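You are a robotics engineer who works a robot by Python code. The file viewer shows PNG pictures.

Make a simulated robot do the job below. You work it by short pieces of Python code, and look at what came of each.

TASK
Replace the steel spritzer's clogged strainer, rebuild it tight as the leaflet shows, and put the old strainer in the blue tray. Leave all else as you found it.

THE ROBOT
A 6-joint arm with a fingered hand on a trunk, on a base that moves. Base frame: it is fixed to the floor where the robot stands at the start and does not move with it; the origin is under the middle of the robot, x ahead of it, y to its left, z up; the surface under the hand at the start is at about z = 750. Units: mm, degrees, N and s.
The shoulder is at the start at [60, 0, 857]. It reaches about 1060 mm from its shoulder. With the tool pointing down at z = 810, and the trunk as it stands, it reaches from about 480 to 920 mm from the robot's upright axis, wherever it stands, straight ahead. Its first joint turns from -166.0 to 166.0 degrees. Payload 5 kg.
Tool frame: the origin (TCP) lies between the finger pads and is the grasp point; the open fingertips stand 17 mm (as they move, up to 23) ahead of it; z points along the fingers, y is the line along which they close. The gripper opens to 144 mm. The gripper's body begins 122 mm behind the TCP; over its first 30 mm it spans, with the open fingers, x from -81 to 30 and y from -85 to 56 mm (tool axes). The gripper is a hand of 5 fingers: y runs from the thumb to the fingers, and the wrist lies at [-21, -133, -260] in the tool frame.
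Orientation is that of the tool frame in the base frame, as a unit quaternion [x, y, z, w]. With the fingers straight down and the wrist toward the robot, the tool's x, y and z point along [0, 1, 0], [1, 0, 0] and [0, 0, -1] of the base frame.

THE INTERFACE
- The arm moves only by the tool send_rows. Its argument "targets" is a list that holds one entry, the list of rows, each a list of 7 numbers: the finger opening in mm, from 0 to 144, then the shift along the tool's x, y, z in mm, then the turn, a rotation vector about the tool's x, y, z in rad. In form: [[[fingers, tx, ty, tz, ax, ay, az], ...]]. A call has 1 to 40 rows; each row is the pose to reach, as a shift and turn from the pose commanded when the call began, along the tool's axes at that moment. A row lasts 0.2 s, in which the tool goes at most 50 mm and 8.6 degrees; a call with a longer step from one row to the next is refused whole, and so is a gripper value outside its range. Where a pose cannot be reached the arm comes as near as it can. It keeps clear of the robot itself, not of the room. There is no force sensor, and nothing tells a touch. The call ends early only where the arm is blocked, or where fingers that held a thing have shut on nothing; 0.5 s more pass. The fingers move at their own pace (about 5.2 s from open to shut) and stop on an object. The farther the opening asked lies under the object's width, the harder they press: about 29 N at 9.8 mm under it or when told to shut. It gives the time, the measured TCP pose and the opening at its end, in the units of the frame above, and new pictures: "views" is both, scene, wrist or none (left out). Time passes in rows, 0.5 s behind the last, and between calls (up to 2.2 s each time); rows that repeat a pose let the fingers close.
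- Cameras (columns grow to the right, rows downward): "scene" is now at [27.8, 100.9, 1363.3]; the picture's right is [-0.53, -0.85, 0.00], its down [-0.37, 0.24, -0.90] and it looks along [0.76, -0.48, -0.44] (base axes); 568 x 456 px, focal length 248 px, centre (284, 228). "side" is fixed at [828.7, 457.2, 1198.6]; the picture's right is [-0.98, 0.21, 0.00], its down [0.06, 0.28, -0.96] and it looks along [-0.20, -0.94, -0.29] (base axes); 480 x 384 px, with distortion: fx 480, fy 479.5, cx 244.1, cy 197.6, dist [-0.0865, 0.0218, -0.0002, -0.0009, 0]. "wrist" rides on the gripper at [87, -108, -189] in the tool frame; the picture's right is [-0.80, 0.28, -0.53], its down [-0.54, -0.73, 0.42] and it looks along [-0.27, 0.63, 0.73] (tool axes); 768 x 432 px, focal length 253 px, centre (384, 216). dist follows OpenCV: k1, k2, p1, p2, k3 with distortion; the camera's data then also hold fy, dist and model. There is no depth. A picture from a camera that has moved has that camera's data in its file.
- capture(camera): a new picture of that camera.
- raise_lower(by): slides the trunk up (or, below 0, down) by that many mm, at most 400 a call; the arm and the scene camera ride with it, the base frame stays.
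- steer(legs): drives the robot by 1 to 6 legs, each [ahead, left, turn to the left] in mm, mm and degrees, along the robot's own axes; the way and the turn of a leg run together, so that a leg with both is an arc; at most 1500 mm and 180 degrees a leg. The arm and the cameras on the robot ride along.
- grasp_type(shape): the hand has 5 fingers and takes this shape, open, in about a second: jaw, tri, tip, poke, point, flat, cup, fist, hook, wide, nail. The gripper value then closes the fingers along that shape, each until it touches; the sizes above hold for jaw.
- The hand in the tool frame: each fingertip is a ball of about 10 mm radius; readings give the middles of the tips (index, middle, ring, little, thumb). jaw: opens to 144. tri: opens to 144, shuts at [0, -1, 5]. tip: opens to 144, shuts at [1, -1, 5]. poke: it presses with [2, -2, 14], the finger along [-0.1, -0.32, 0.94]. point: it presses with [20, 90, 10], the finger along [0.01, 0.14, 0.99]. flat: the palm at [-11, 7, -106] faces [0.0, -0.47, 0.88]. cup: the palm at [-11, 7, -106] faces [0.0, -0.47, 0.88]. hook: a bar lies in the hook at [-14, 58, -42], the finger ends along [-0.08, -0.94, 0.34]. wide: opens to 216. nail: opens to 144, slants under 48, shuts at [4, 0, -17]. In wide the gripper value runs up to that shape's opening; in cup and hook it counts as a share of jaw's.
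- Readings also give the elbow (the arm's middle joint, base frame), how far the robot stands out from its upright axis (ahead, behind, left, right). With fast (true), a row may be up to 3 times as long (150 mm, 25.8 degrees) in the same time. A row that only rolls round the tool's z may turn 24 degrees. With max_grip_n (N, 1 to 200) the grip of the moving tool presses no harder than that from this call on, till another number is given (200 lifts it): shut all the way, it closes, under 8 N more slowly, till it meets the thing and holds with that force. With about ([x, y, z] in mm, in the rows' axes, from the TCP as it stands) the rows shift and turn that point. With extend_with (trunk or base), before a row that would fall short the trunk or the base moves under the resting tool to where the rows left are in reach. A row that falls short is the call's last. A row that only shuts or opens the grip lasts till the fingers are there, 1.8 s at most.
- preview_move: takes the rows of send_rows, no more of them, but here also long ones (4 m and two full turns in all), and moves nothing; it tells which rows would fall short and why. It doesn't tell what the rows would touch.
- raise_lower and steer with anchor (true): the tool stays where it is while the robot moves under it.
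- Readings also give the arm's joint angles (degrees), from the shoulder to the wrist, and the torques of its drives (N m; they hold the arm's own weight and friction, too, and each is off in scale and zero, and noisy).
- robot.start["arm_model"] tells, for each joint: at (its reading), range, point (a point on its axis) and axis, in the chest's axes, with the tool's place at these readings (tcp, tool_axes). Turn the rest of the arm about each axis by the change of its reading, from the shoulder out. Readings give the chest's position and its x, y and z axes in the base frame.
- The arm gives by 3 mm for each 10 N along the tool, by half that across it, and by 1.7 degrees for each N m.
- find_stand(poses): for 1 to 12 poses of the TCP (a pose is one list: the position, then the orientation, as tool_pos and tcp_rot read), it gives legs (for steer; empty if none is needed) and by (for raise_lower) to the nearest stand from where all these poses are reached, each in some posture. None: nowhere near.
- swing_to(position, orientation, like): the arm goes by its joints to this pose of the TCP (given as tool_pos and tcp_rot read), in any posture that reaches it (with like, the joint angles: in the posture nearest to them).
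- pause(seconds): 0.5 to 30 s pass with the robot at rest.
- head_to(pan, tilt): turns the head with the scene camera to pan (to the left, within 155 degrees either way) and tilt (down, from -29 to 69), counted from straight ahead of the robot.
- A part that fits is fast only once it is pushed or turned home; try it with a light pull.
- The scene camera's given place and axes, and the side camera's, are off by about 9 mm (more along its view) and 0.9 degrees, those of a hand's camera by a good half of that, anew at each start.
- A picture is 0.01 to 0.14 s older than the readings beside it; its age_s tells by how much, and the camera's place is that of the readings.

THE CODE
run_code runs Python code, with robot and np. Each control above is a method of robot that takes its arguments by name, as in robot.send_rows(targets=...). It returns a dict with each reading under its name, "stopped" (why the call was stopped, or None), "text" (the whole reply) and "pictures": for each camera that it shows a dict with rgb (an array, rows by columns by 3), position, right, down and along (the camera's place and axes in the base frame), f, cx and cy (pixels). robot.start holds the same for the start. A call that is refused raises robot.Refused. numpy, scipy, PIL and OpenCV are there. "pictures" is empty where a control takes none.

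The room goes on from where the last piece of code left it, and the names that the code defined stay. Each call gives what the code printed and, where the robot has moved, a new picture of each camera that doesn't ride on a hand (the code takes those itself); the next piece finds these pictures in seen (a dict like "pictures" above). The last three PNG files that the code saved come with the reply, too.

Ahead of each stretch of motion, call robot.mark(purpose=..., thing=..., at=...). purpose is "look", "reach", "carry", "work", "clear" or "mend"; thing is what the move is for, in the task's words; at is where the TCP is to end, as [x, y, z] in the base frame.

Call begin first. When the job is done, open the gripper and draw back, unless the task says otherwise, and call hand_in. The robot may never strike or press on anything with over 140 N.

Request:
begin()

```text
The code runs in /workdir/runs/start0.
clock: 0.0
tool_pos: [525.7, -97.8, 1023.4]
tcp_rot: [0.707, 0.707, 0.0, 0.0]
gripper_width: 143.9
shape: jaw
fingertips: [[8.5, 80.8, 5.7], [-16.0, 81.5, 6.0], [-38.0, 82.6, -0.3], [-60.9, 79.1, -26.0], [0.6, -83.3, 3.7]]
joint angles: [19.7, -14.7, 0.0, 99.8, -6.1, 70.9, -42.4]
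joint torques: [0.76, -14.68, 0.24, -18.15, 1.32, -1.47, -0.27]
elbow: [11.3, 18.7, 1211.4]
trunk travel left (down, up): [-266.0, 324.0]
robot x, y, heading: [2.6, -0.2, 0.1]
stands out: [634.0, 319.0, 319.0, 319.0]
chest position: [0.6, 1.1, 858.0]
chest axes: [[1.0, 0.0, -0.0004], [0.0, 1.0, -0.0002], [0.0004, 0.0002, 1.0]]
head pan, tilt: [-32.3, 26.2]
at 0 s; pictures: scene, side
```

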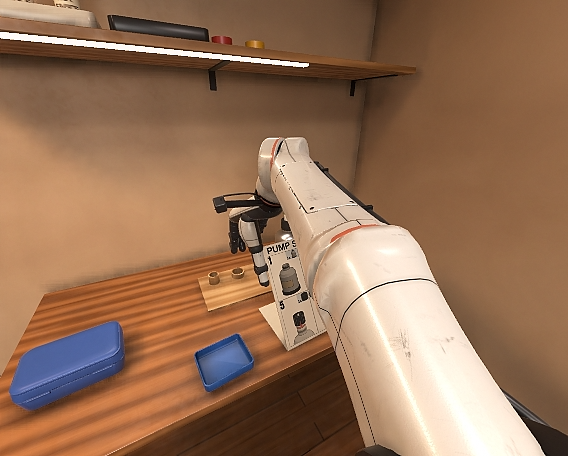

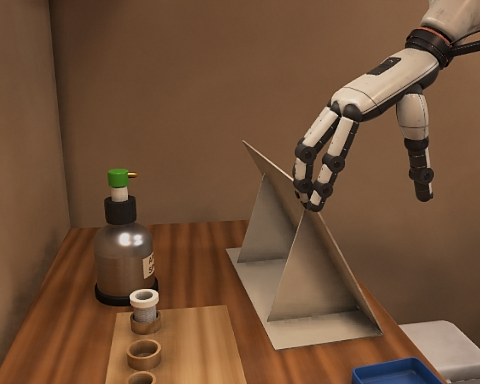

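```python
from PIL import Image
import json
print({k:v for k,v in robot.start.items() if k not in('pictures','text')})
def save(p,name,scale=2,crop=None):
    im=Image.fromarray(p['rgb'] if isinstance(p,dict) else p)
    if crop: im=im.crop(crop)
    im=im.resize((int(im.width*scale),int(im.height*scale)),Image.LANCZOS)
    im.save(name)
for c in ['scene','side','wrist']:
    r=robot.capture(camera=c)
    p=r['pictures'][c]
    print(c,{k:v for k,v in p.items() if k!='rgb'})
    save(p,c+'.png',2)
```

```text
{'stopped': None, 'clock': 0.0, 'tool_pos': [525.7, -97.8, 1023.4], 'tcp_rot': [0.707, 0.707, 0.0, 0.0], 'gripper_width': 143.9, 'shape': 'jaw', 'fingertips': [[8.5, 80.8, 5.7], [-16.0, 81.5, 6.0], [-38.0, 82.6, -0.3], [-60.9, 79.1, -26.0], [0.6, -83.3, 3.7]], 'joint angles': [19.7, -14.7, 0.0, 99.8, -6.1, 70.9, -42.4], 'joint torques': [0.76, -14.68, 0.24, -18.15, 1.32, -1.47, -0.27], 'elbow': [11.3, 18.7, 1211.4], 'trunk travel left (down, up)': [-266.0, 324.0], 'robot x, y, heading': [2.6, -0.2, 0.1], 'stands out': [634.0, 319.0, 319.0, 319.0], 'chest position': [0.6, 1.1, 858.0], 'chest axes': [[1.0, 0.0, -0.0004], [0.0, 1.0, -0.0002], [0.0004, 0.0002, 1.0]], 'head pan, tilt': [-32.3, 26.2], 'arm_model': {'at': [19.73, -14.7, 0.0, 99.76, -6.07, 70.9, -42.39], 'range': [[-164.0, 164.0], [-84.0, 118.0], [0.0, 0.0], [2.0, 147.0], [-164.0, 164.0], [-164.0, 164.0], [-172.0, 172.0]], 'point': [[59.7, -0.1, -171.4], [59.7, -0.2, 0.3], [34.3, 8.9, 102.9], [10.7, 17.3, 352.3], [130.6, -25.7, 402.7], [392.2, -119.6, 426.8], [434.4, -119.6, 370.9]], 'axis': [[0.0004, 0.0002, -1.0], [0.3377, 0.9413, 0.0003], [0.0, 0.0, 0.0], [0.3377, 0.9413, 0.0003], [0.9377, -0.3364, 0.0865], [0.7672, 0.6396, -0.0477], [0.6021, 0.0002, -0.7984]], 'slides': [False, False, False, False, False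, False, False], 'tcp': [525.6, -98.2, 166.7], 'tool_axes': [[0.0, 1.0, 0.0003], [1.0, 0.0, 0.0004], [0.0004, 0.0003, -1.0]]}}
scene {'position': array([  27.8,  100.9, 1363.3]), 'right': array([-5.342e-01, -8.453e-01,  4.000e-04]), 'down': array([-0.3738,  0.2358, -0.897 ]), 'along': array([ 0.7582, -0.4794, -0.4419]), 'f': 247.8, 'cx': 284.0, 'cy': 228.0, 'age_s': 0.095}
side {'position': array([ 828.7,  457.2, 1198.6]), 'right': array([-0.977,  0.213,  0.   ]), 'down': array([ 0.0611,  0.2803, -0.958 ]), 'along': array([-0.2041, -0.936 , -0.2868]), 'f': 480.0, 'cx': 244.1, 'cy': 197.6, 'fy': 479.5, 'dist': array([-0.0865,  0.0218, -0.0002, -0.0009,  0.    ]), 'model': 'radial', 'age_s': 0.094}
wrist {'position': array([ 419.5,   -9.8, 1211.5]), 'right': array([ 0.2842, -0.7963,  0.534 ]), 'down': array([-0.7259, -0.5426, -0.4228]), 'along': array([ 0.6264, -0.2675, -0.7322]), 'f': 253.3, 'cx': 384.0, 'cy': 216.0, 'age_s': 0.072}
at 0 s; pictures: scene.png, side.png, wrist.png
```

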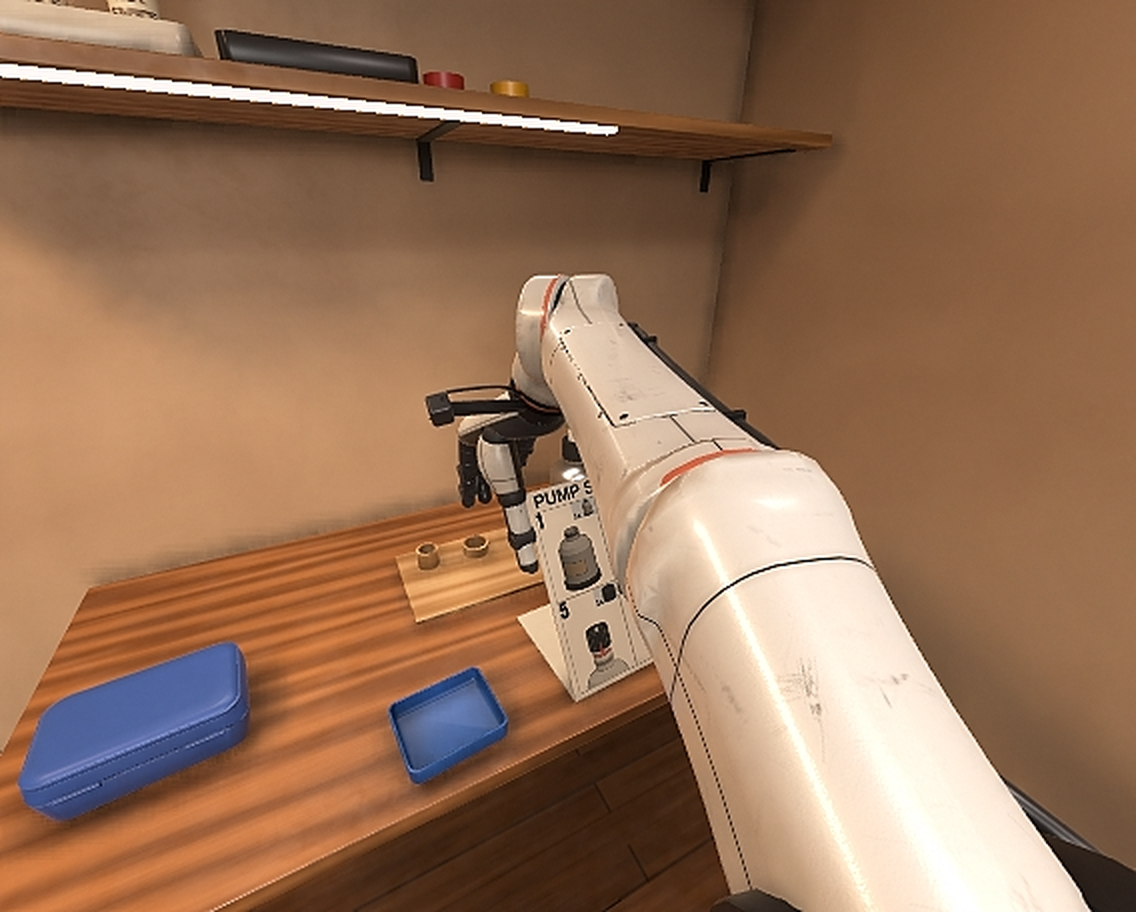

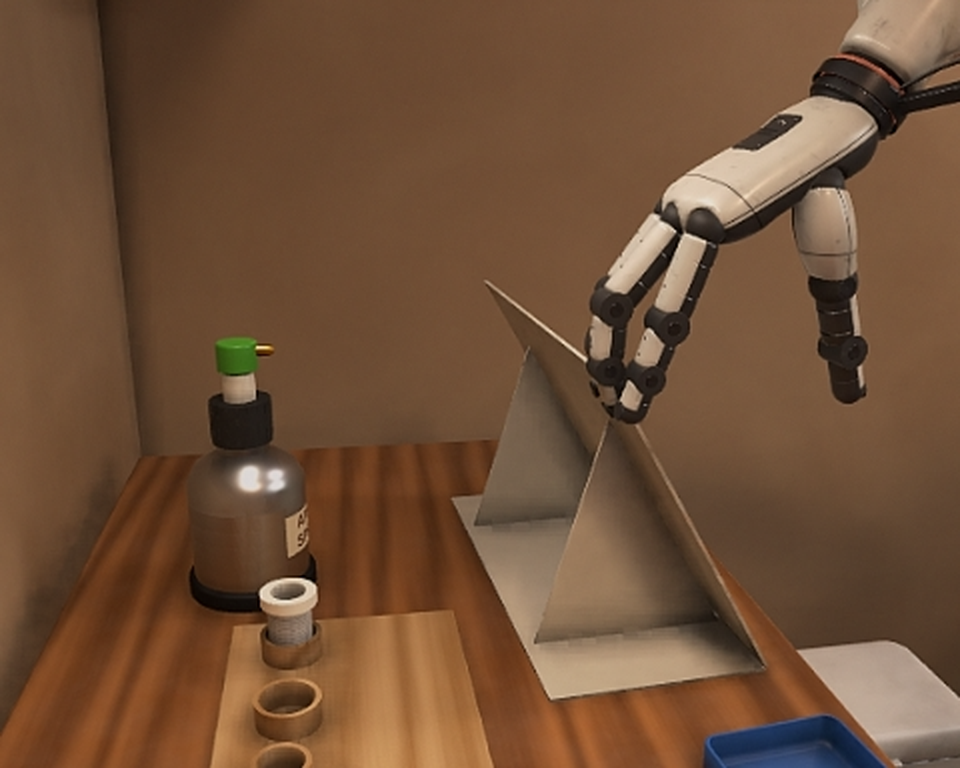

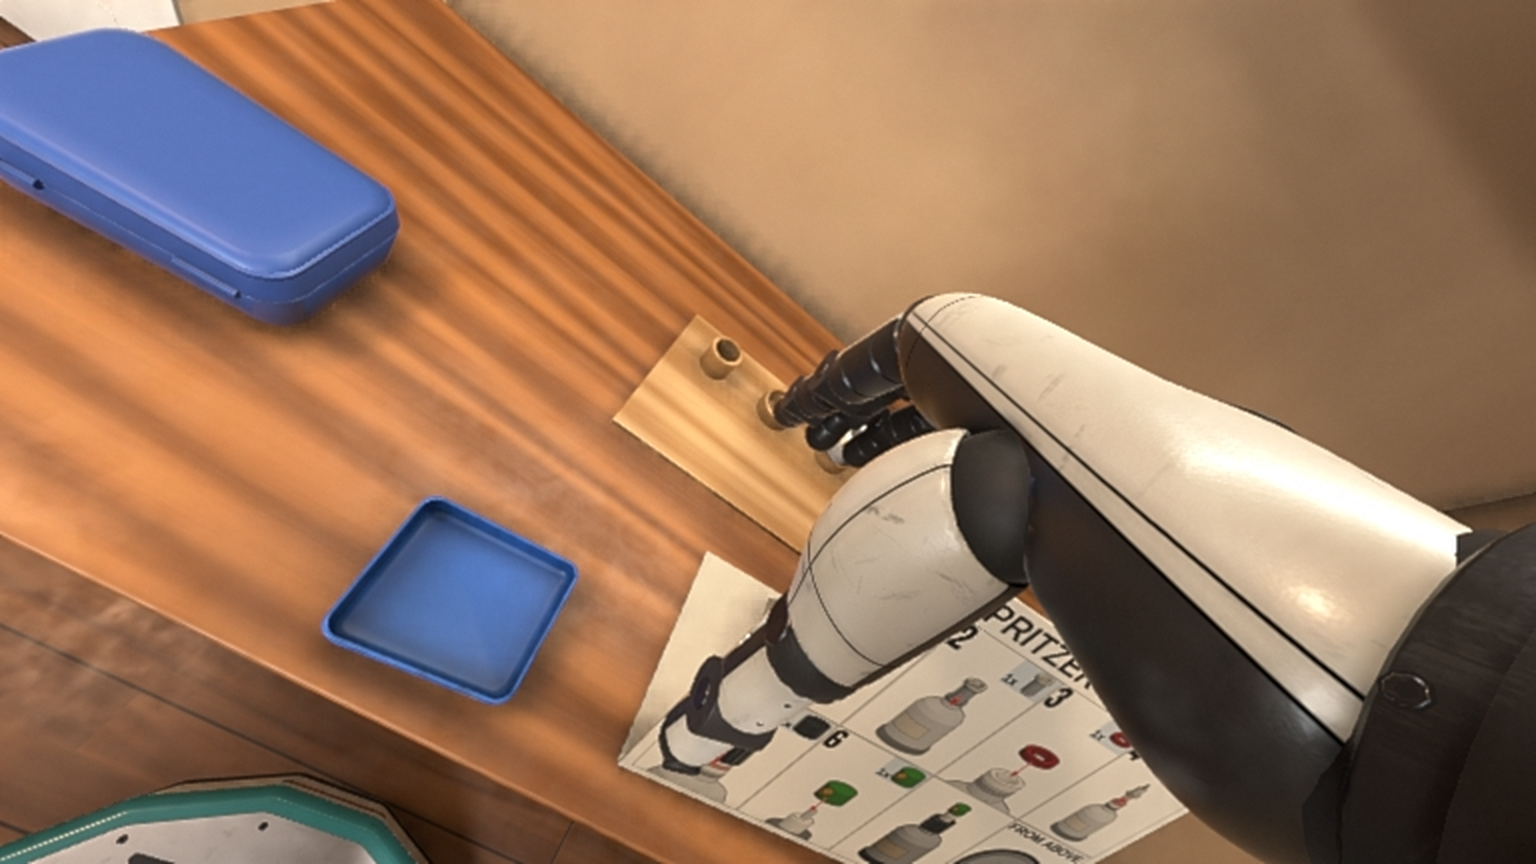

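```python
P0={c:robot.capture(camera=c)['pictures'][c] for c in ['scene','side','wrist']}
save(P0['wrist'],'a.png',5,(300,260,620,432))
save(P0['side'],'b.png',5,(70,150,250,384))
save(P0['scene'],'c.png',6,(180,200,340,360))
```

```text
at 0 s; pictures: a.png, b.png, c.png
```

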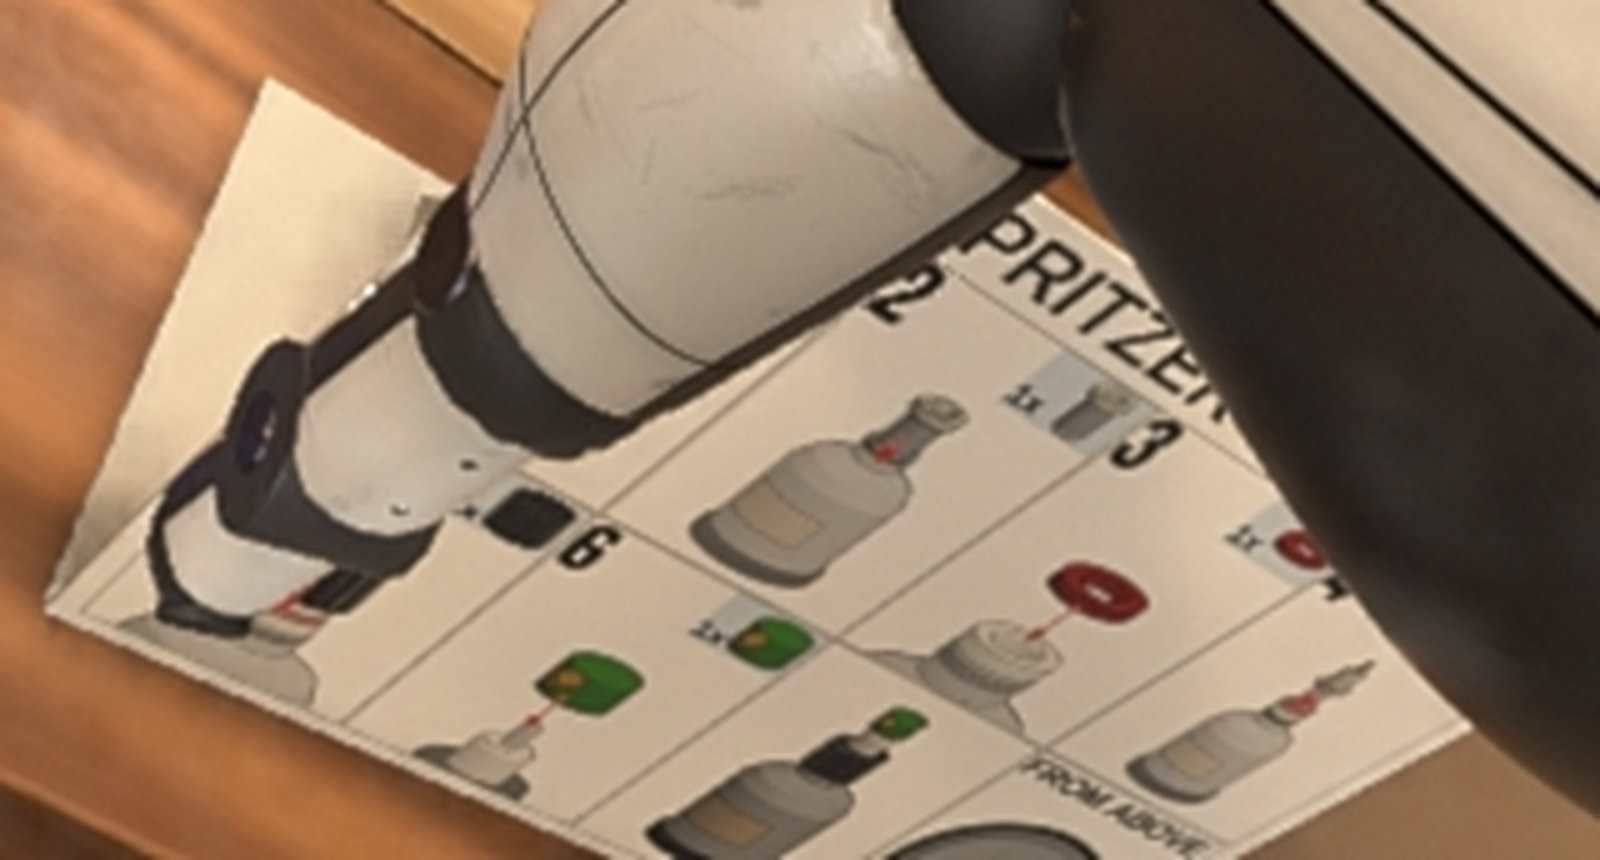

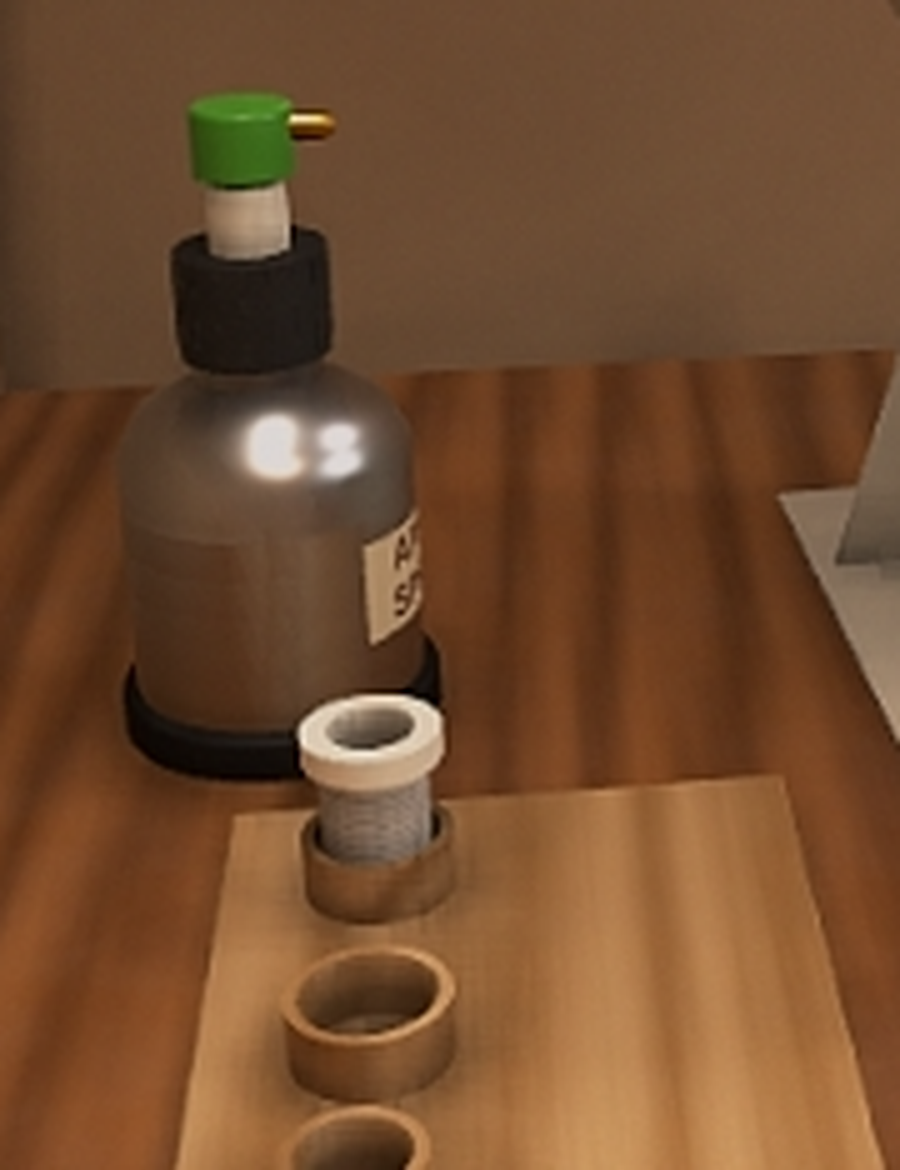

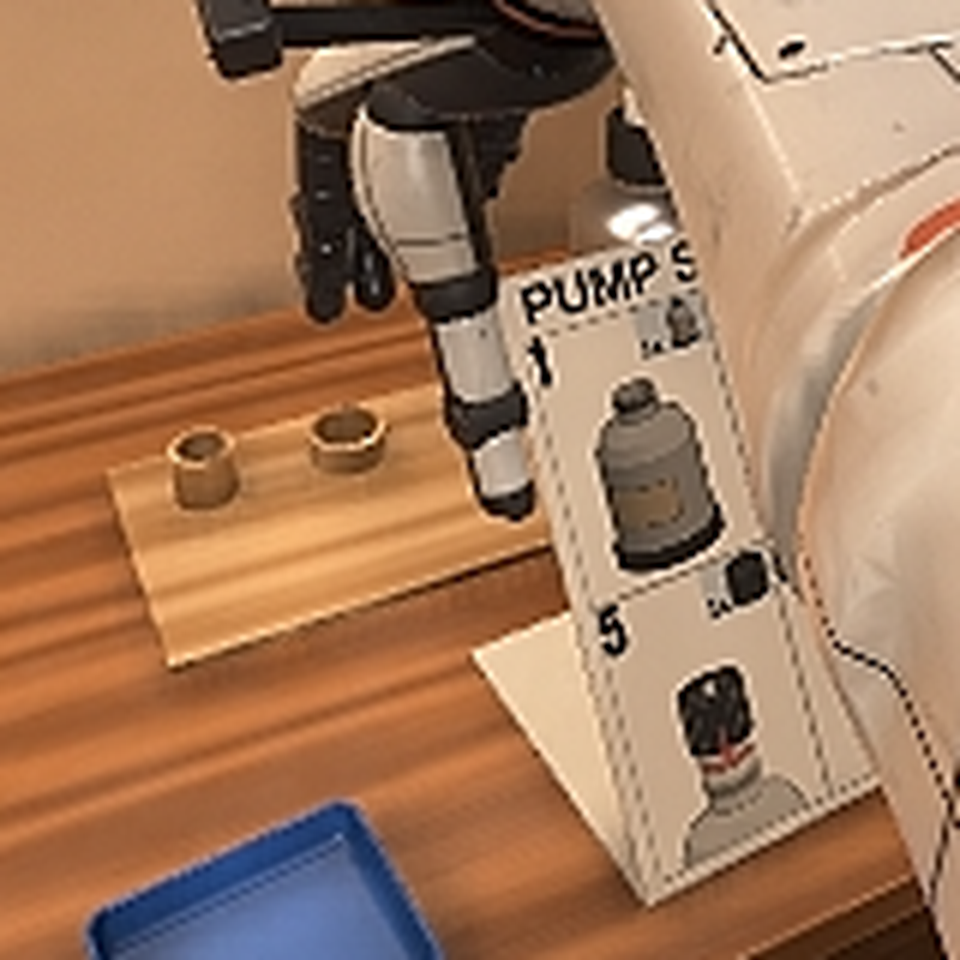

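```python
import cv2
from scipy.spatial.transform import Rotation as Rot
np.set_printoptions(precision=2,suppress=True,linewidth=150)
def ray(p,u,v):
    if 'dist' in p:
        K=np.array([[p['f'],0,p['cx']],[0,p['fy'],p['cy']],[0,0,1]])
        x,y=cv2.undistortPoints(np.array([[[u,v]]],float),K,np.array(p['dist']))[0,0]
    else:
        x=(u-p['cx'])/p['f'];y=(v-p['cy'])/p['f']
    d=np.array(p['along'])+x*np.array(p['right'])+y*np.array(p['down'])
    return np.array(p['position'],float),d/np.linalg.norm(d)
def onz(p,u,v,z):
    o,d=ray(p,u,v);return o+d*(z-o[2])/d[2]
def onax(p,u,v,ax,z):
    o,d=ray(p,u,v);return o+d*(z-o[ax])/d[ax]
def proj(p,X):
    X=np.atleast_2d(np.array(X,float))-p['position']
    c=np.stack([X@p['right'],X@p['down'],X@p['along']],1)
    x=c[:,0]/c[:,2];y=c[:,1]/c[:,2]
    if 'dist' in p:
        k1,k2,p1,p2,k3=p['dist'];r2=x*x+y*y;s=1+k1*r2+k2*r2**2+k3*r2**3
        x,y=x*s+2*p1*x*y+p2*(r2+2*x*x),y*s+p1*(r2+2*y*y)+2*p2*x*y
    return np.squeeze(np.stack([p['cx']+p['f']*x,p['cy']+p.get('fy',p['f'])*y],1))
def tri(obs):
    A=np.zeros((3,3));b=np.zeros(3);R=[]
    for p,u,v in obs:
        o,d=ray(p,u,v);M=np.eye(3)-np.outer(d,d);A+=M;b+=M@o;R.append((o,M))
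    X=np.linalg.solve(A,b)
    return X,[round(float(np.linalg.norm(M@(X-o))),1) for o,M in R]
S,D,W=P0['scene'],P0['side'],P0['wrist']
print('mid ring top',tri([(S,180+347/6,200+428/6),(D,70+369/5,150+995/5)]))
print('tall ring top',tri([(S,180+201/6,200+446/6),(D,70+355/5,150+1160/5),(W,728/2,350/2)]))
print('stand corner back',tri([(S,180+472/6,200+655/6),(D,552/2,698/2),(W,706/2,551/2)]))
print('stand corner front',tri([(S,180+651/6,200+907/6),(D,766/2,667/2),(W,618/2,765/2)]))
print('board corners',tri([(S,180+107/6,200+472/6),(W,697/2,315/2)]),tri([(S,180+170/6,200+665/6),(W,613/2,418/2)]))
print('board far', onz(D,70+233/5,150+815/5,755),onz(D,70+783/5,150+775/5,755))
print('collar',tri([(S,180+645/6,200+150/6),(D,70+252/5,150+310/5)]))
print('bottle base',onz(D,70+283/5,150+715/5,750))
print('stand far back',onz(D,451/2,497/2,750))
for n,(u,v) in dict(t1=(434,495),t2=(580,570),t3=(503,706),t4=(320,630)).items(): print(n,onz(W,u/2,v/2,772))
print('table corners',onz(D,141/2,456/2,750),onz(S,90/2,588/2,750),onz(S,213/2,911/2,750),onz(S,660/2,692/2,750))
```

```text
mid ring top (array([ 841.17, -190.39,  758.08]), [8.9, 8.9])
tall ring top (array([848.07, -85.29, 781.72]), [11.3, 4.8, 9.1])
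stand corner back (array([ 634.39, -172.72,  737.26]), [14.0, 11.2, 9.5])
stand corner front (array([ 441.14, -174.14,  734.53]), [13.3, 14.2, 7.4])
board corners (array([953.81, -38.32, 701.92]), [8.4, 8.4]) (array([735.75, -20.1 , 707.15]), [5.8, 5.8])
board far [ 890.94 -332.1   755.  ] [ 692.16 -320.53  755.  ]
collar (array([ 871.86, -452.08,  894.62]), [12.0, 12.0])
bottle base [ 874.78 -415.97  750.  ]
stand far back [ 644.32 -598.45  750.  ]
t1 [554.33  63.66 772.  ]
t2 [555.36 -60.16 772.  ]
t3 [449.67 -60.98 772.  ]
t4 [448.82  62.28 772.  ]
table corners [1030.86 -825.72  750.  ] [1084.67  459.85  750.  ] [414.31 266.9  750.  ] [ 367.3  -268.95  750.  ]
at 0 s; pictures: none, as the robot has not moved
```

```python
AM=robot.start['arm_model']
q0=np.array(AM['at']);PT=np.array(AM['point']);AX=np.array(AM['axis']);RG=np.array(AM['range'])
T0=np.array(AM['tcp']);TA=np.array(AM['tool_axes']).T
def fk(q,full=False):
    R=np.eye(3);t=np.zeros(3);pts=[]
    for i in range(7):
        pts.append(R@PT[i]+t)
        if i==2: continue
        Ri=Rot.from_rotvec(AX[i]/np.linalg.norm(AX[i])*np.radians(q[i]-q0[i])).as_matrix()
        t=t+R@(PT[i]-Ri@PT[i]);R=R@Ri
    return (R@T0+t,R@TA,np.array(pts)) if full else (R@T0+t,R@TA)
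from scipy.optimize import least_squares
IDX=[0,1,3,4,5,6]
def ik(p,R,qi,chest=(0,0,858),head=0):
    Rc=Rot.from_euler('z',head,degrees=True).as_matrix()
    p=Rc.T@(np.array(p)-chest);R=Rc.T@R
    def f(x):
        q=np.zeros(7);q[IDX]=x;a,b=fk(q)
        return np.r_[a-p,300*Rot.from_matrix(b@R.T).as_rotvec()]
    x0=np.clip(np.array(qi)[IDX],RG[IDX,0]+.01,RG[IDX,1]-.01)
    s=least_squares(f,x0,bounds=(RG[IDX,0],RG[IDX,1]));q=np.zeros(7);q[IDX]=s.x
    return q,np.linalg.norm(s.fun)
RD=np.array([[0,1,0],[1,0,0],[0,0,-1.]]).T
def Rdown(yaw): return Rot.from_euler('z',yaw,degrees=True).as_matrix()@RD
def quat(R): return list(map(float,Rot.from_matrix(R).as_quat()))
print('leaflet top far',onax(D,485/2,281/2,1,-600), 'near',tri([(S,180+502/6,200+277/6),(D,600/2,380/2)]),onax(S,180+502/6,200+277/6,1,-175))
for n,v in dict(headtop=108,headbot=178,colltop=243,collbot=360,base=715).items(): print(n,onax(D,70+{'headtop':240,'headbot':243,'colltop':249,'collbot':256,'base':283}[n]/5,150+v/5,1,-440))
print('shelf bracket at wall',onax(S,425/2,142/2,0,1080),onax(S,705/2,162/2,0,1080))
for z in (1440,1470,1500): print(z,onz(S,832/2,147/2,z),onz(S,0,62/2,z))
for chest in [(0,0,858),(30,-150,858),(30,-300,858),(30,-300,1000)]:
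    print(chest)
    q=q0.copy()
    for yaw in [-120,-90,-60,-30,0,30,60,90]:
        q,e=ik([870,-440,930],Rdown(yaw),q if yaw>-120 else q0,chest);print(yaw,q,round(e,1))
```

```text
leaflet top far [ 601.88 -600.   1010.52] near (array([ 598.86, -190.29,  998.32]), [8.5, 8.5]) [ 571.96 -175.   1006.66]
headtop [ 873.79 -440.    989.72]
headbot [ 874.63 -440.    962.67]
colltop [ 874.26 -440.    937.08]
collbot [ 875.08 -440.    890.04]
base [ 876.04 -440.    737.65]
shelf bracket at wall [1080.   -251.52 1478.94] [1080.   -977.44 1477.5 ]
1440 [ 488.79 -601.45 1440.  ] [ 500.21  186.43 1440.  ]
1470 [ 669.1  -876.16 1470.  ] [ 684.98  219.88 1470.  ]
1500 [  849.41 -1150.88  1500.  ] [ 869.76  253.34 1500.  ]
(0, 0, 858)
-120 [ 19.58  62.94   0.    11.77 -73.63 108.14  57.55] 147.4
-90 [ 21.24  62.34   0.    11.77 -62.46  92.37  38.73] 101.1
-60 [ 24.87  61.54   0.    11.77 -44.07  79.11  13.77] 69.7
-30 [ 29.74  61.31   0.    11.77 -20.58  72.6  -19.24] 62.9
0 [ 34.15  61.92   0.    11.77  -0.39  75.88 -55.64] 83.1
30 [ 36.81  62.7    0.    11.76   9.36  86.62 -89.61] 123.4
60 [  37.44   62.99    0.     11.77    7.96  101.02 -121.59] 172.9
90 [  35.98   62.55    0.     11.77   -4.17  116.96 -155.38] 220.2
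(30, -150, 858)
-120 [ 10.45  61.09   0.    11.78 -84.34 127.71  51.62] 102.0
-90 [ 11.47  60.2    0.    11.78 -72.46 110.36  35.68] 53.9
-60 [ 14.89  58.93   0.    11.77 -54.54  95.67  13.92] 17.4
-30 [ 20.26  58.27   0.    11.77 -31.46  86.84 -15.75] 3.1
0 [ 25.67  58.89   0.    11.77  -9.91  87.43 -50.53] 16.4
30 [ 29.17  60.16   0.    11.77   2.23  96.49 -84.75] 52.4
60 [  30.28   61.07    0.     11.76    2.84  110.52 -117.5 ] 100.3
90 [  29.11   61.19    0.     11.77   -8.24  127.57 -152.42] 148.7
(30, -300, 858)
-120 [  0.08  60.49   0.    11.78 -93.33 142.24  49.58] 92.8
-90 [  0.22  59.65   0.    11.78 -81.   122.72  36.93] 43.8
-60 [  2.87  58.21   0.    11.78 -64.17 106.4   18.41] 2.3
-30 [  7.96  40.1    0.    43.28 -35.28  73.62   4.31] 0.0
0 [ 13.97  42.05   0.    40.06 -10.89  73.08 -36.05] 0.0
30 [ 18.44  58.64   0.    11.77  -3.22  98.69 -75.5 ] 12.6
60 [  20.35   59.97    0.     11.77    0.85  111.51 -108.68] 57.5
90 [  19.83   60.56    0.     11.77   -7.14  128.31 -143.27] 106.4
(30, -300, 1000)
-120 [  0.55  70.08   0.    11.78 -85.21 134.8   60.23] 60.0
-90 [  0.46  69.61   0.    11.78 -76.63 117.13  45.35] 10.3
-60 [  2.88  46.82   0.    51.96 -55.35  74.98  46.91] 0.0
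-30 [  7.97  39.01   0.    64.9  -32.5   49.89  19.28] 0.0
0 [ 13.98  40.26   0.    62.87   0.05  48.21 -33.44] 0.0
30 [ 18.41  51.14   0.    44.57  10.66  72.42 -77.96] 0.0
60 [  20.05   69.82    0.     11.76    2.83  106.17 -111.15] 24.3
90 [  19.31   70.07    0.     11.77   -5.54  122.26 -144.64] 73.6
at 0 s; pictures: none, as the robot has not moved
```

```python
robot.mark(purpose='look',thing='floor to the right, the way to the spritzer',at=[525.7,-97.8,1023.4])
r=robot.head_to(pan=-85,tilt=50)
print(r['text'])
S1=r['pictures']['scene'];save(S1,'a.png',2)
save(D,'b.png',6,(340,280,480,384))
```

```text
clock: 1.6
tool_pos: [525.7, -97.9, 1023.4]
tcp_rot: [0.707, 0.707, 0.0, 0.0]
gripper_width: 143.9
shape: jaw
fingertips: [[8.5, 80.8, 5.7], [-16.0, 81.5, 6.0], [-38.0, 82.6, -0.3], [-60.9, 79.1, -26.0], [0.6, -83.3, 3.7]]
joint angles: [19.7, -14.7, 0.0, 99.8, -6.1, 70.9, -42.4]
joint torques: [0.16, -15.23, 0.37, -17.76, 1.36, -1.56, -0.24]
elbow: [11.3, 18.7, 1211.4]
trunk travel left (down, up): [-266.0, 324.0]
robot x, y, heading: [2.6, -0.2, 0.1]
stands out: [634.0, 319.0, 319.0, 319.0]
chest position: [0.6, 1.0, 858.0]
chest axes: [[1.0, 0.0, -0.0004], [0.0, 1.0, -0.0002], [0.0004, 0.0002, 1.0]]
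head pan, tilt: [-84.9, 50.0]
at 2 s; pictures: scene, side, a.png, b.png
```

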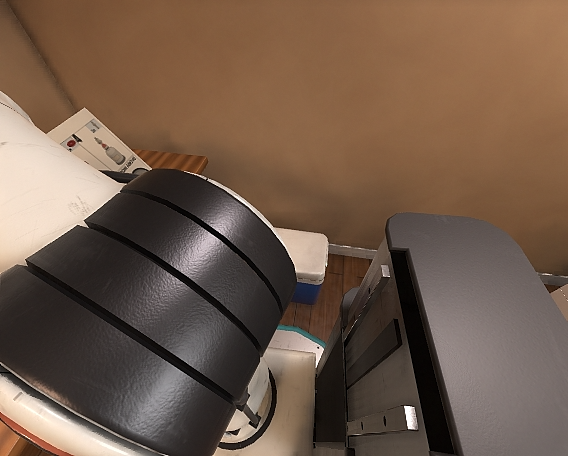

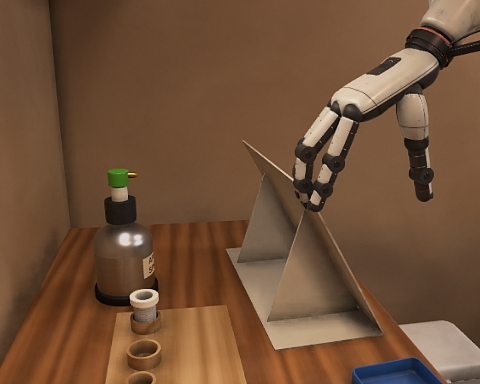

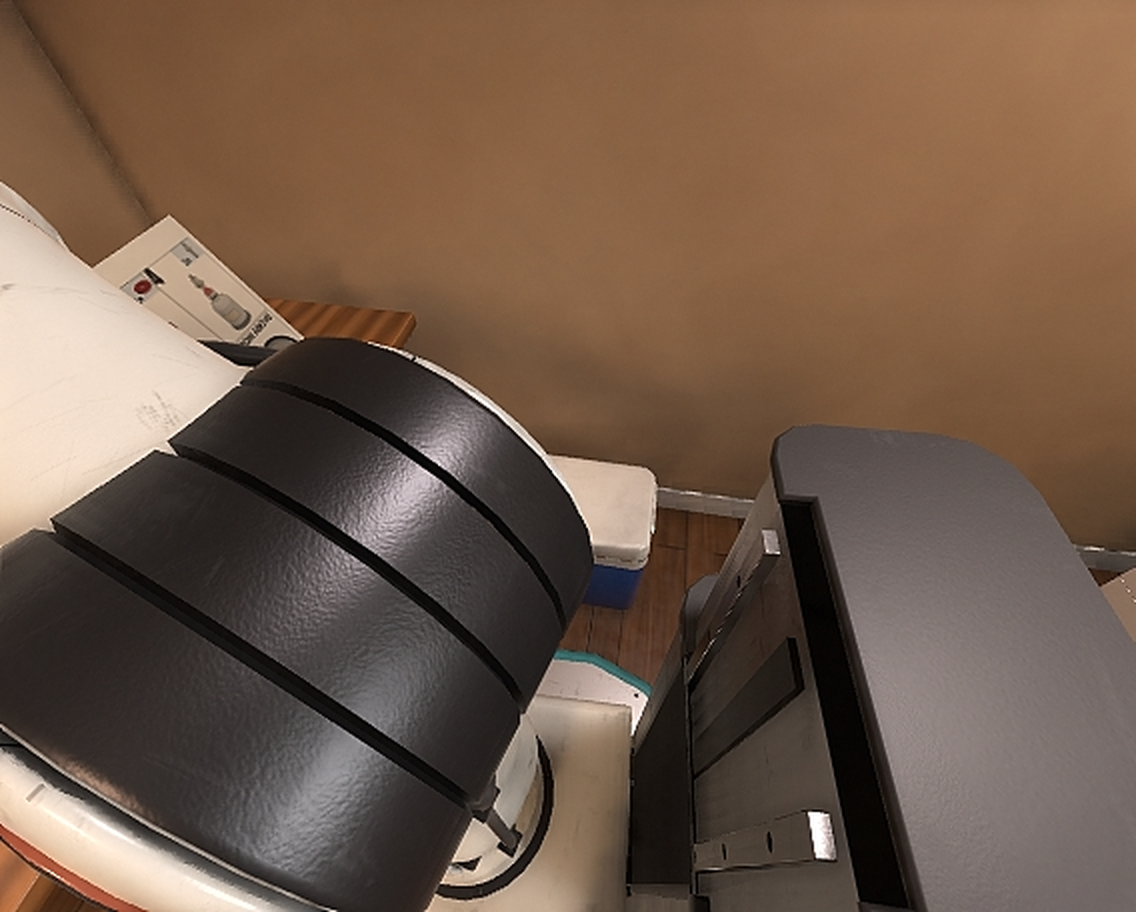

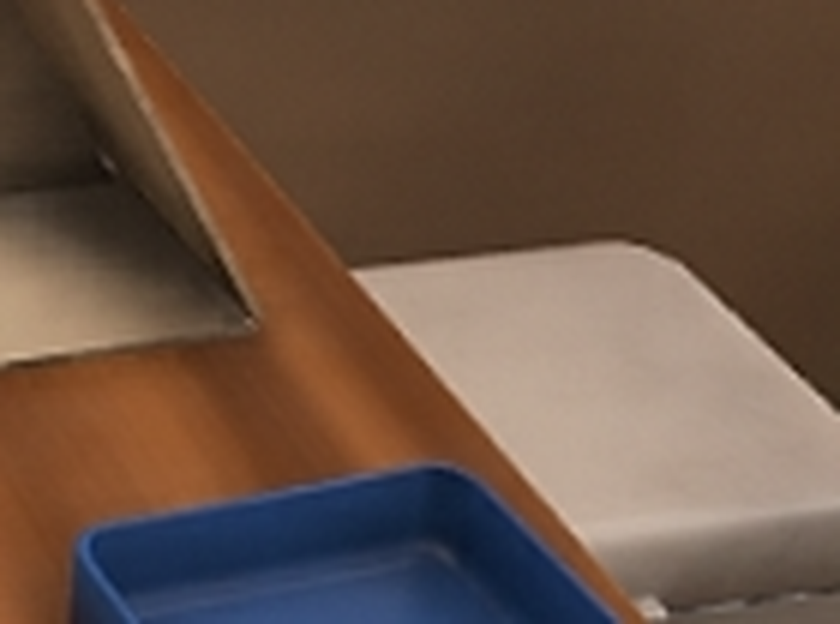

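```python
print({k:v for k,v in S1.items() if k!='rgb'})
print('cooler bottom',onz(S1,628/2,609/2,0),onz(S1,585/2,602/2,0))
print('cooler far top',tri([(S1,651/2,470/2),(D,340+655/6,280+250/6)]))
for z in (300,350,400): print(z,onz(S1,645/2,548/2,z),onz(S1,595/2,543/2,z),onz(D,340+600/6,280+530/6,z))
print('wall',onz(S1,700/2,513/2,0))
print('table corner',onz(S1,414/2,314/2,750))
print('leaflet top corner',tri([(S1,171/2,215/2),(D,485/2,281/2)]))
for z in (200,250,300): print('base rim',z,onz(S1,580/2,653/2,z),onz(W,310/2,775/2,z),onz(W,200/2,780/2,z),onz(W,420/2,850/2,z))
print('table edge W',onz(W,0,534/2,750),onz(W,690/2,862/2,750))
for z in (600,650,690): print('plate',z,onz(S1,631/2,707/2,z),onz(S1,530/2,698/2,z),onz(S1,551/2,790/2,z))
def Rz(a): return Rot.from_euler('z',a,degrees=True).as_matrix()
poses=[[870,-440,z]+quat(Rdown(y)) for z in (900,1080) for y in (-80,-20,30)]+[[500,0,800]+quat(Rdown(0)),[850,-90,800]+quat(Rdown(0))]
print(robot.find_stand(poses=poses))
```

```text
{'position': array([ -52. ,   71.2, 1323.6]), 'right': array([-1.  , -0.09,  0.  ]), 'down': array([-0.07,  0.76, -0.64]), 'along': array([ 0.06, -0.64, -0.77]), 'f': 247.8, 'cx': 284.0, 'cy': 228.0, 'age_s': 0.099}
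cooler bottom [-168.75 -498.51    0.  ] [ -48.81 -508.21    0.  ]
cooler far top (array([-188.96, -782.86,  301.3 ]), [24.9, 24.9])
300 [-180.18 -520.83  300.  ] [ -63.3  -523.75  300.  ] [  -5.46 -592.88  300.  ]
350 [-173.92 -491.91  350.  ] [ -62.75 -494.69  350.  ] [  40.95 -534.45  350.  ]
400 [-167.65 -462.99  400.  ] [ -62.2  -465.62  400.  ] [  87.37 -476.02  400.  ]
wall [-393.3  -836.11    0.  ]
table corner [ 327.72 -747.64  750.  ]
leaflet top corner (array([ 596.28, -615.41, 1000.15]), [7.8, 7.8])
base rim 200 [ -46.11 -301.47  200.  ] [337.29  47.49 200.  ] [300.41 147.78 200.  ] [ 302.29 -127.31  200.  ]
base rim 250 [ -46.38 -284.89  250.  ] [341.35  44.66 250.  ] [306.3  139.99 250.  ] [ 308.09 -121.5   250.  ]
base rim 300 [ -46.64 -268.31  300.  ] [345.42  41.83 300.  ] [312.19 132.2  300.  ] [ 313.88 -115.69  300.  ]
table edge W [433.51 225.77 750.  ] [ 406.32 -247.95  750.  ]
plate 600 [-121.31 -104.33  600.  ] [  14.78 -103.43  600.  ] [-24.95  -2.84 600.  ]
plate 650 [-116.52  -92.2   650.  ] [ 10.16 -91.36 650.  ] [-26.81   2.27 650.  ]
plate 690 [-112.69  -82.5   690.  ] [  6.47 -81.71 690.  ] [-28.31   6.36 690.  ]
{'stopped': None, 'text': 'legs: None\nby: None', 'legs': None, 'by': None, 'pictures': {}}
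at 2 s; pictures: scene, side
```

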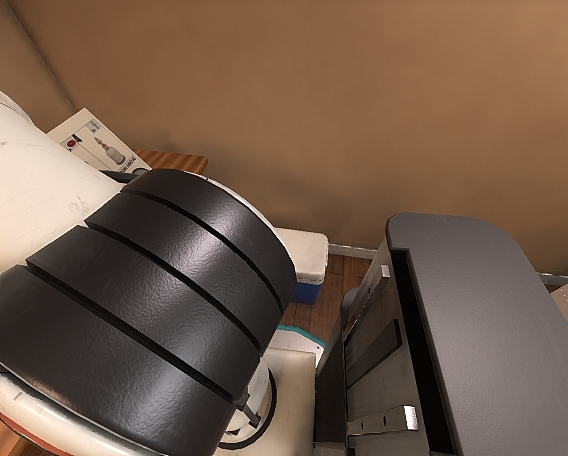

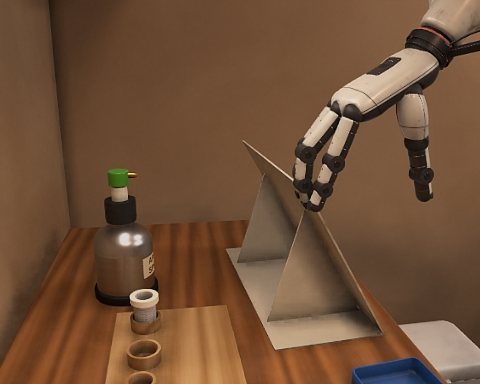

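```python
print('floor seen clear',[onz(S,u,v,0) for u,v in [(165,455),(333,352),(360,445)]])
def scan(chest,head):
    print('---',chest,head)
    for nm,p,ys in [('collar',[872,-440,915],range(-150,121,30)),('high',[872,-440,1100],(-60,-20,20)),('tray',[505,0,800],(-90,-60,-30,0)),('ring',[845,-90,800],(-40,0))]:
        for y in ys:
            q,e=ik(p,Rdown(y),[head*1.0,20,0,80,0,60,-42-y-20],chest,head)
            print(nm,y,q.round(0),round(e,1))
scan((140,-120,1040),-30)
scan((160,-120,960),-30)
```

```text
floor seen clear [array([753.05, 254.66,   0.  ]), array([ 740.33, -708.12,    0.  ]), array([ 324.42, -490.24,    0.  ])]
--- (140, -120, 1040) -30
collar -150 [-16.  74.   0.  12. -92. 152.  64.] 40.5
collar -120 [-17.  64.   0.  30. -77. 121.  65.] 0.0
collar -90 [-17.  44.   0.  64. -62.  80.  68.] 0.0
collar -60 [-13.  35.   0.  80. -50.  50.  52.] 0.0
collar -30 [ -6.  32.   0.  84. -17.  32.   5.] 0.0
collar 0 [ -0.  36.   0.  78.  19.  43. -60.] 0.0
collar 30 [  3.  46.   0.  60.  18.  71. -98.] 0.0
collar 60 [   3.   74.    0.   12.   -2.  118. -129.] 0.6
collar 90 [   1.   74.    0.   12.  -17.  135. -165.] 46.6
collar 120 [  -5.   60.    0.   35.  -20.  120. -172.] 120.9
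high -60 [-13.  30.   0.  60. -48.  74.  29.] 0.0
high -20 [ -4.  27.   0.  65. -12.  60. -23.] 0.0
high 20 [  2.  41.   0.  44.   4.  87. -81.] 0.0
tray -90 [-74.  16.   0. 128. -50.  78. 130.] 0.0
tray -60 [-78.   8.   0. 139. -62.  65. 124.] 0.0
tray -30 [-77.   2.   0. 147. -73.  49. 114.] 17.1
tray 0 [-66.  -1.   0. 147. -72.  27.  88.] 54.5
ring -40 [-44.  34.   0. 100. -66.  42.  86.] 0.0
ring 0 [-34.  30.   0. 106. -22.   9.  21.] 0.0
--- (160, -120, 960) -30
collar -150 [ -15.   66.    0.   15. -105.  164.   50.] 40.1
collar -120 [-17.  57.   0.  30. -82. 128.  56.] 0.0
collar -90 [-16.  38.   0.  63. -63.  87.  60.] 0.0
collar -60 [-12.  28.   0.  79. -48.  57.  43.] 0.0
collar -30 [ -6.  25.   0.  83. -16.  41.  -1.] 0.0
collar 0 [  1.  29.   0.  77.  12.  51. -58.] 0.0
collar 30 [  4.  40.   0.  59.  14.  79. -97.] 0.0
collar 60 [   4.   67.    0.   12.   -7.  126. -131.] 2.1
collar 90 [   2.   68.    0.   12.  -23.  146. -170.] 47.7
collar 120 [  -5.   53.    0.   39.  -22.  123. -172.] 131.3
high -60 [-12.  29.   0.  51. -50.  86.  19.] 0.0
high -20 [ -3.  26.   0.  55. -16.  73. -28.] 0.0
high 20 [  3.  44.   0.  26.  -4. 104. -82.] 0.0
tray -90 [-76.   4.   0. 129. -53.  92. 121.] 0.0
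tray -60 [-81.  -5.   0. 139. -60.  78. 110.] 0.0
tray -30 [-80. -15.   0. 147. -64.  62.  94.] 13.9
tray 0 [-69. -19.   0. 147. -51.  42.  58.] 49.3
ring -40 [-44.  24.   0. 102. -60.  48.  75.] 0.0
ring 0 [-34.  19.   0. 109. -15.  18.   9.] 0.0
at 2 s; pictures: none, as the robot has not moved
```

```python
LOG=[]
def shot(tag,cams=('wrist','side','scene')):
    d={c:robot.capture(camera=c)['pictures'][c] for c in cams}
    d['tag']=tag;d['st']=ST;LOG.append(d);return d
def brief(r):
    print({k:r.get(k) for k in ('stopped','clock','tool_pos','tcp_rot','gripper_width','joint angles','joint torques','chest position','robot x, y, heading')})
ST=robot.start;P0['tag']='start';P0['st']=ST;LOG.append(P0)
robot.mark(purpose='reach',thing='steel spritzer',at=[530,-460,1153])
ST=robot.raise_lower(by=130);brief(ST)
A=shot('raised')
ST=robot.steer(legs=[[148,-78,-30]]);brief(ST)
ST=robot.head_to(pan=5,tilt=45);print(ST['text'])
B=shot('stand')
save(A['wrist'],'a.png',2);save(B['wrist'],'b.png',2);save(B['scene'],'c.png',2)
```

```text
{'stopped': None, 'clock': 3.7, 'tool_pos': [525.7, -97.9, 1153.1], 'tcp_rot': [0.707, 0.707, 0.0, 0.0], 'gripper_width': 143.9, 'joint angles': [19.7, -14.8, 0.0, 99.9, -6.1, 70.9, -42.4], 'joint torques': [0.5, -14.23, 0.23, -18.41, 1.28, -1.38, -0.29], 'chest position': [0.4, 0.7, 987.6], 'robot x, y, heading': [2.6, -0.2, 0.1]}
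{'stopped': None, 'clock': 5.7, 'tool_pos': [532.5, -457.9, 1153.4], 'tcp_rot': [0.865, 0.502, 0.0, -0.001], 'gripper_width': 143.8, 'joint angles': [19.8, -14.7, 0.0, 99.7, -6.0, 71.0, -42.5], 'joint torques': [0.15, -14.69, 0.04, -17.67, 1.2, -1.56, -0.18], 'chest position': [123.5, -111.0, 986.4], 'robot x, y, heading': [124.5, -111.0, -29.9]}
clock: 7.8
tool_pos: [532.9, -457.9, 1153.4]
tcp_rot: [0.865, 0.502, 0.0, 0.0]
gripper_width: 143.8
shape: jaw
fingertips: [[8.5, 80.8, 5.7], [-16.0, 81.5, 6.0], [-38.0, 82.6, -0.3], [-60.9, 79.1, -26.0], [0.6, -83.3, 3.7]]
joint angles: [19.7, -14.7, 0.0, 99.7, -6.1, 70.9, -42.4]
joint torques: [0.82, -15.09, 0.07, -18.0, 1.41, -1.53, -0.27]
elbow: [144.4, -102.3, 1338.0]
trunk travel left (down, up): [-396.0, 194.0]
robot x, y, heading: [124.5, -111.0, -29.8]
stands out: [634.0, 319.0, 319.0, 319.0]
chest position: [123.7, -111.1, 986.4]
chest axes: [[0.8686, -0.4955, -0.0004], [0.4955, 0.8686, -0.0002], [0.0004, 0.0, 1.0]]
head pan, tilt: [4.9, 44.9]
at 8 s; pictures: scene, side, a.png, b.png, c.png
```

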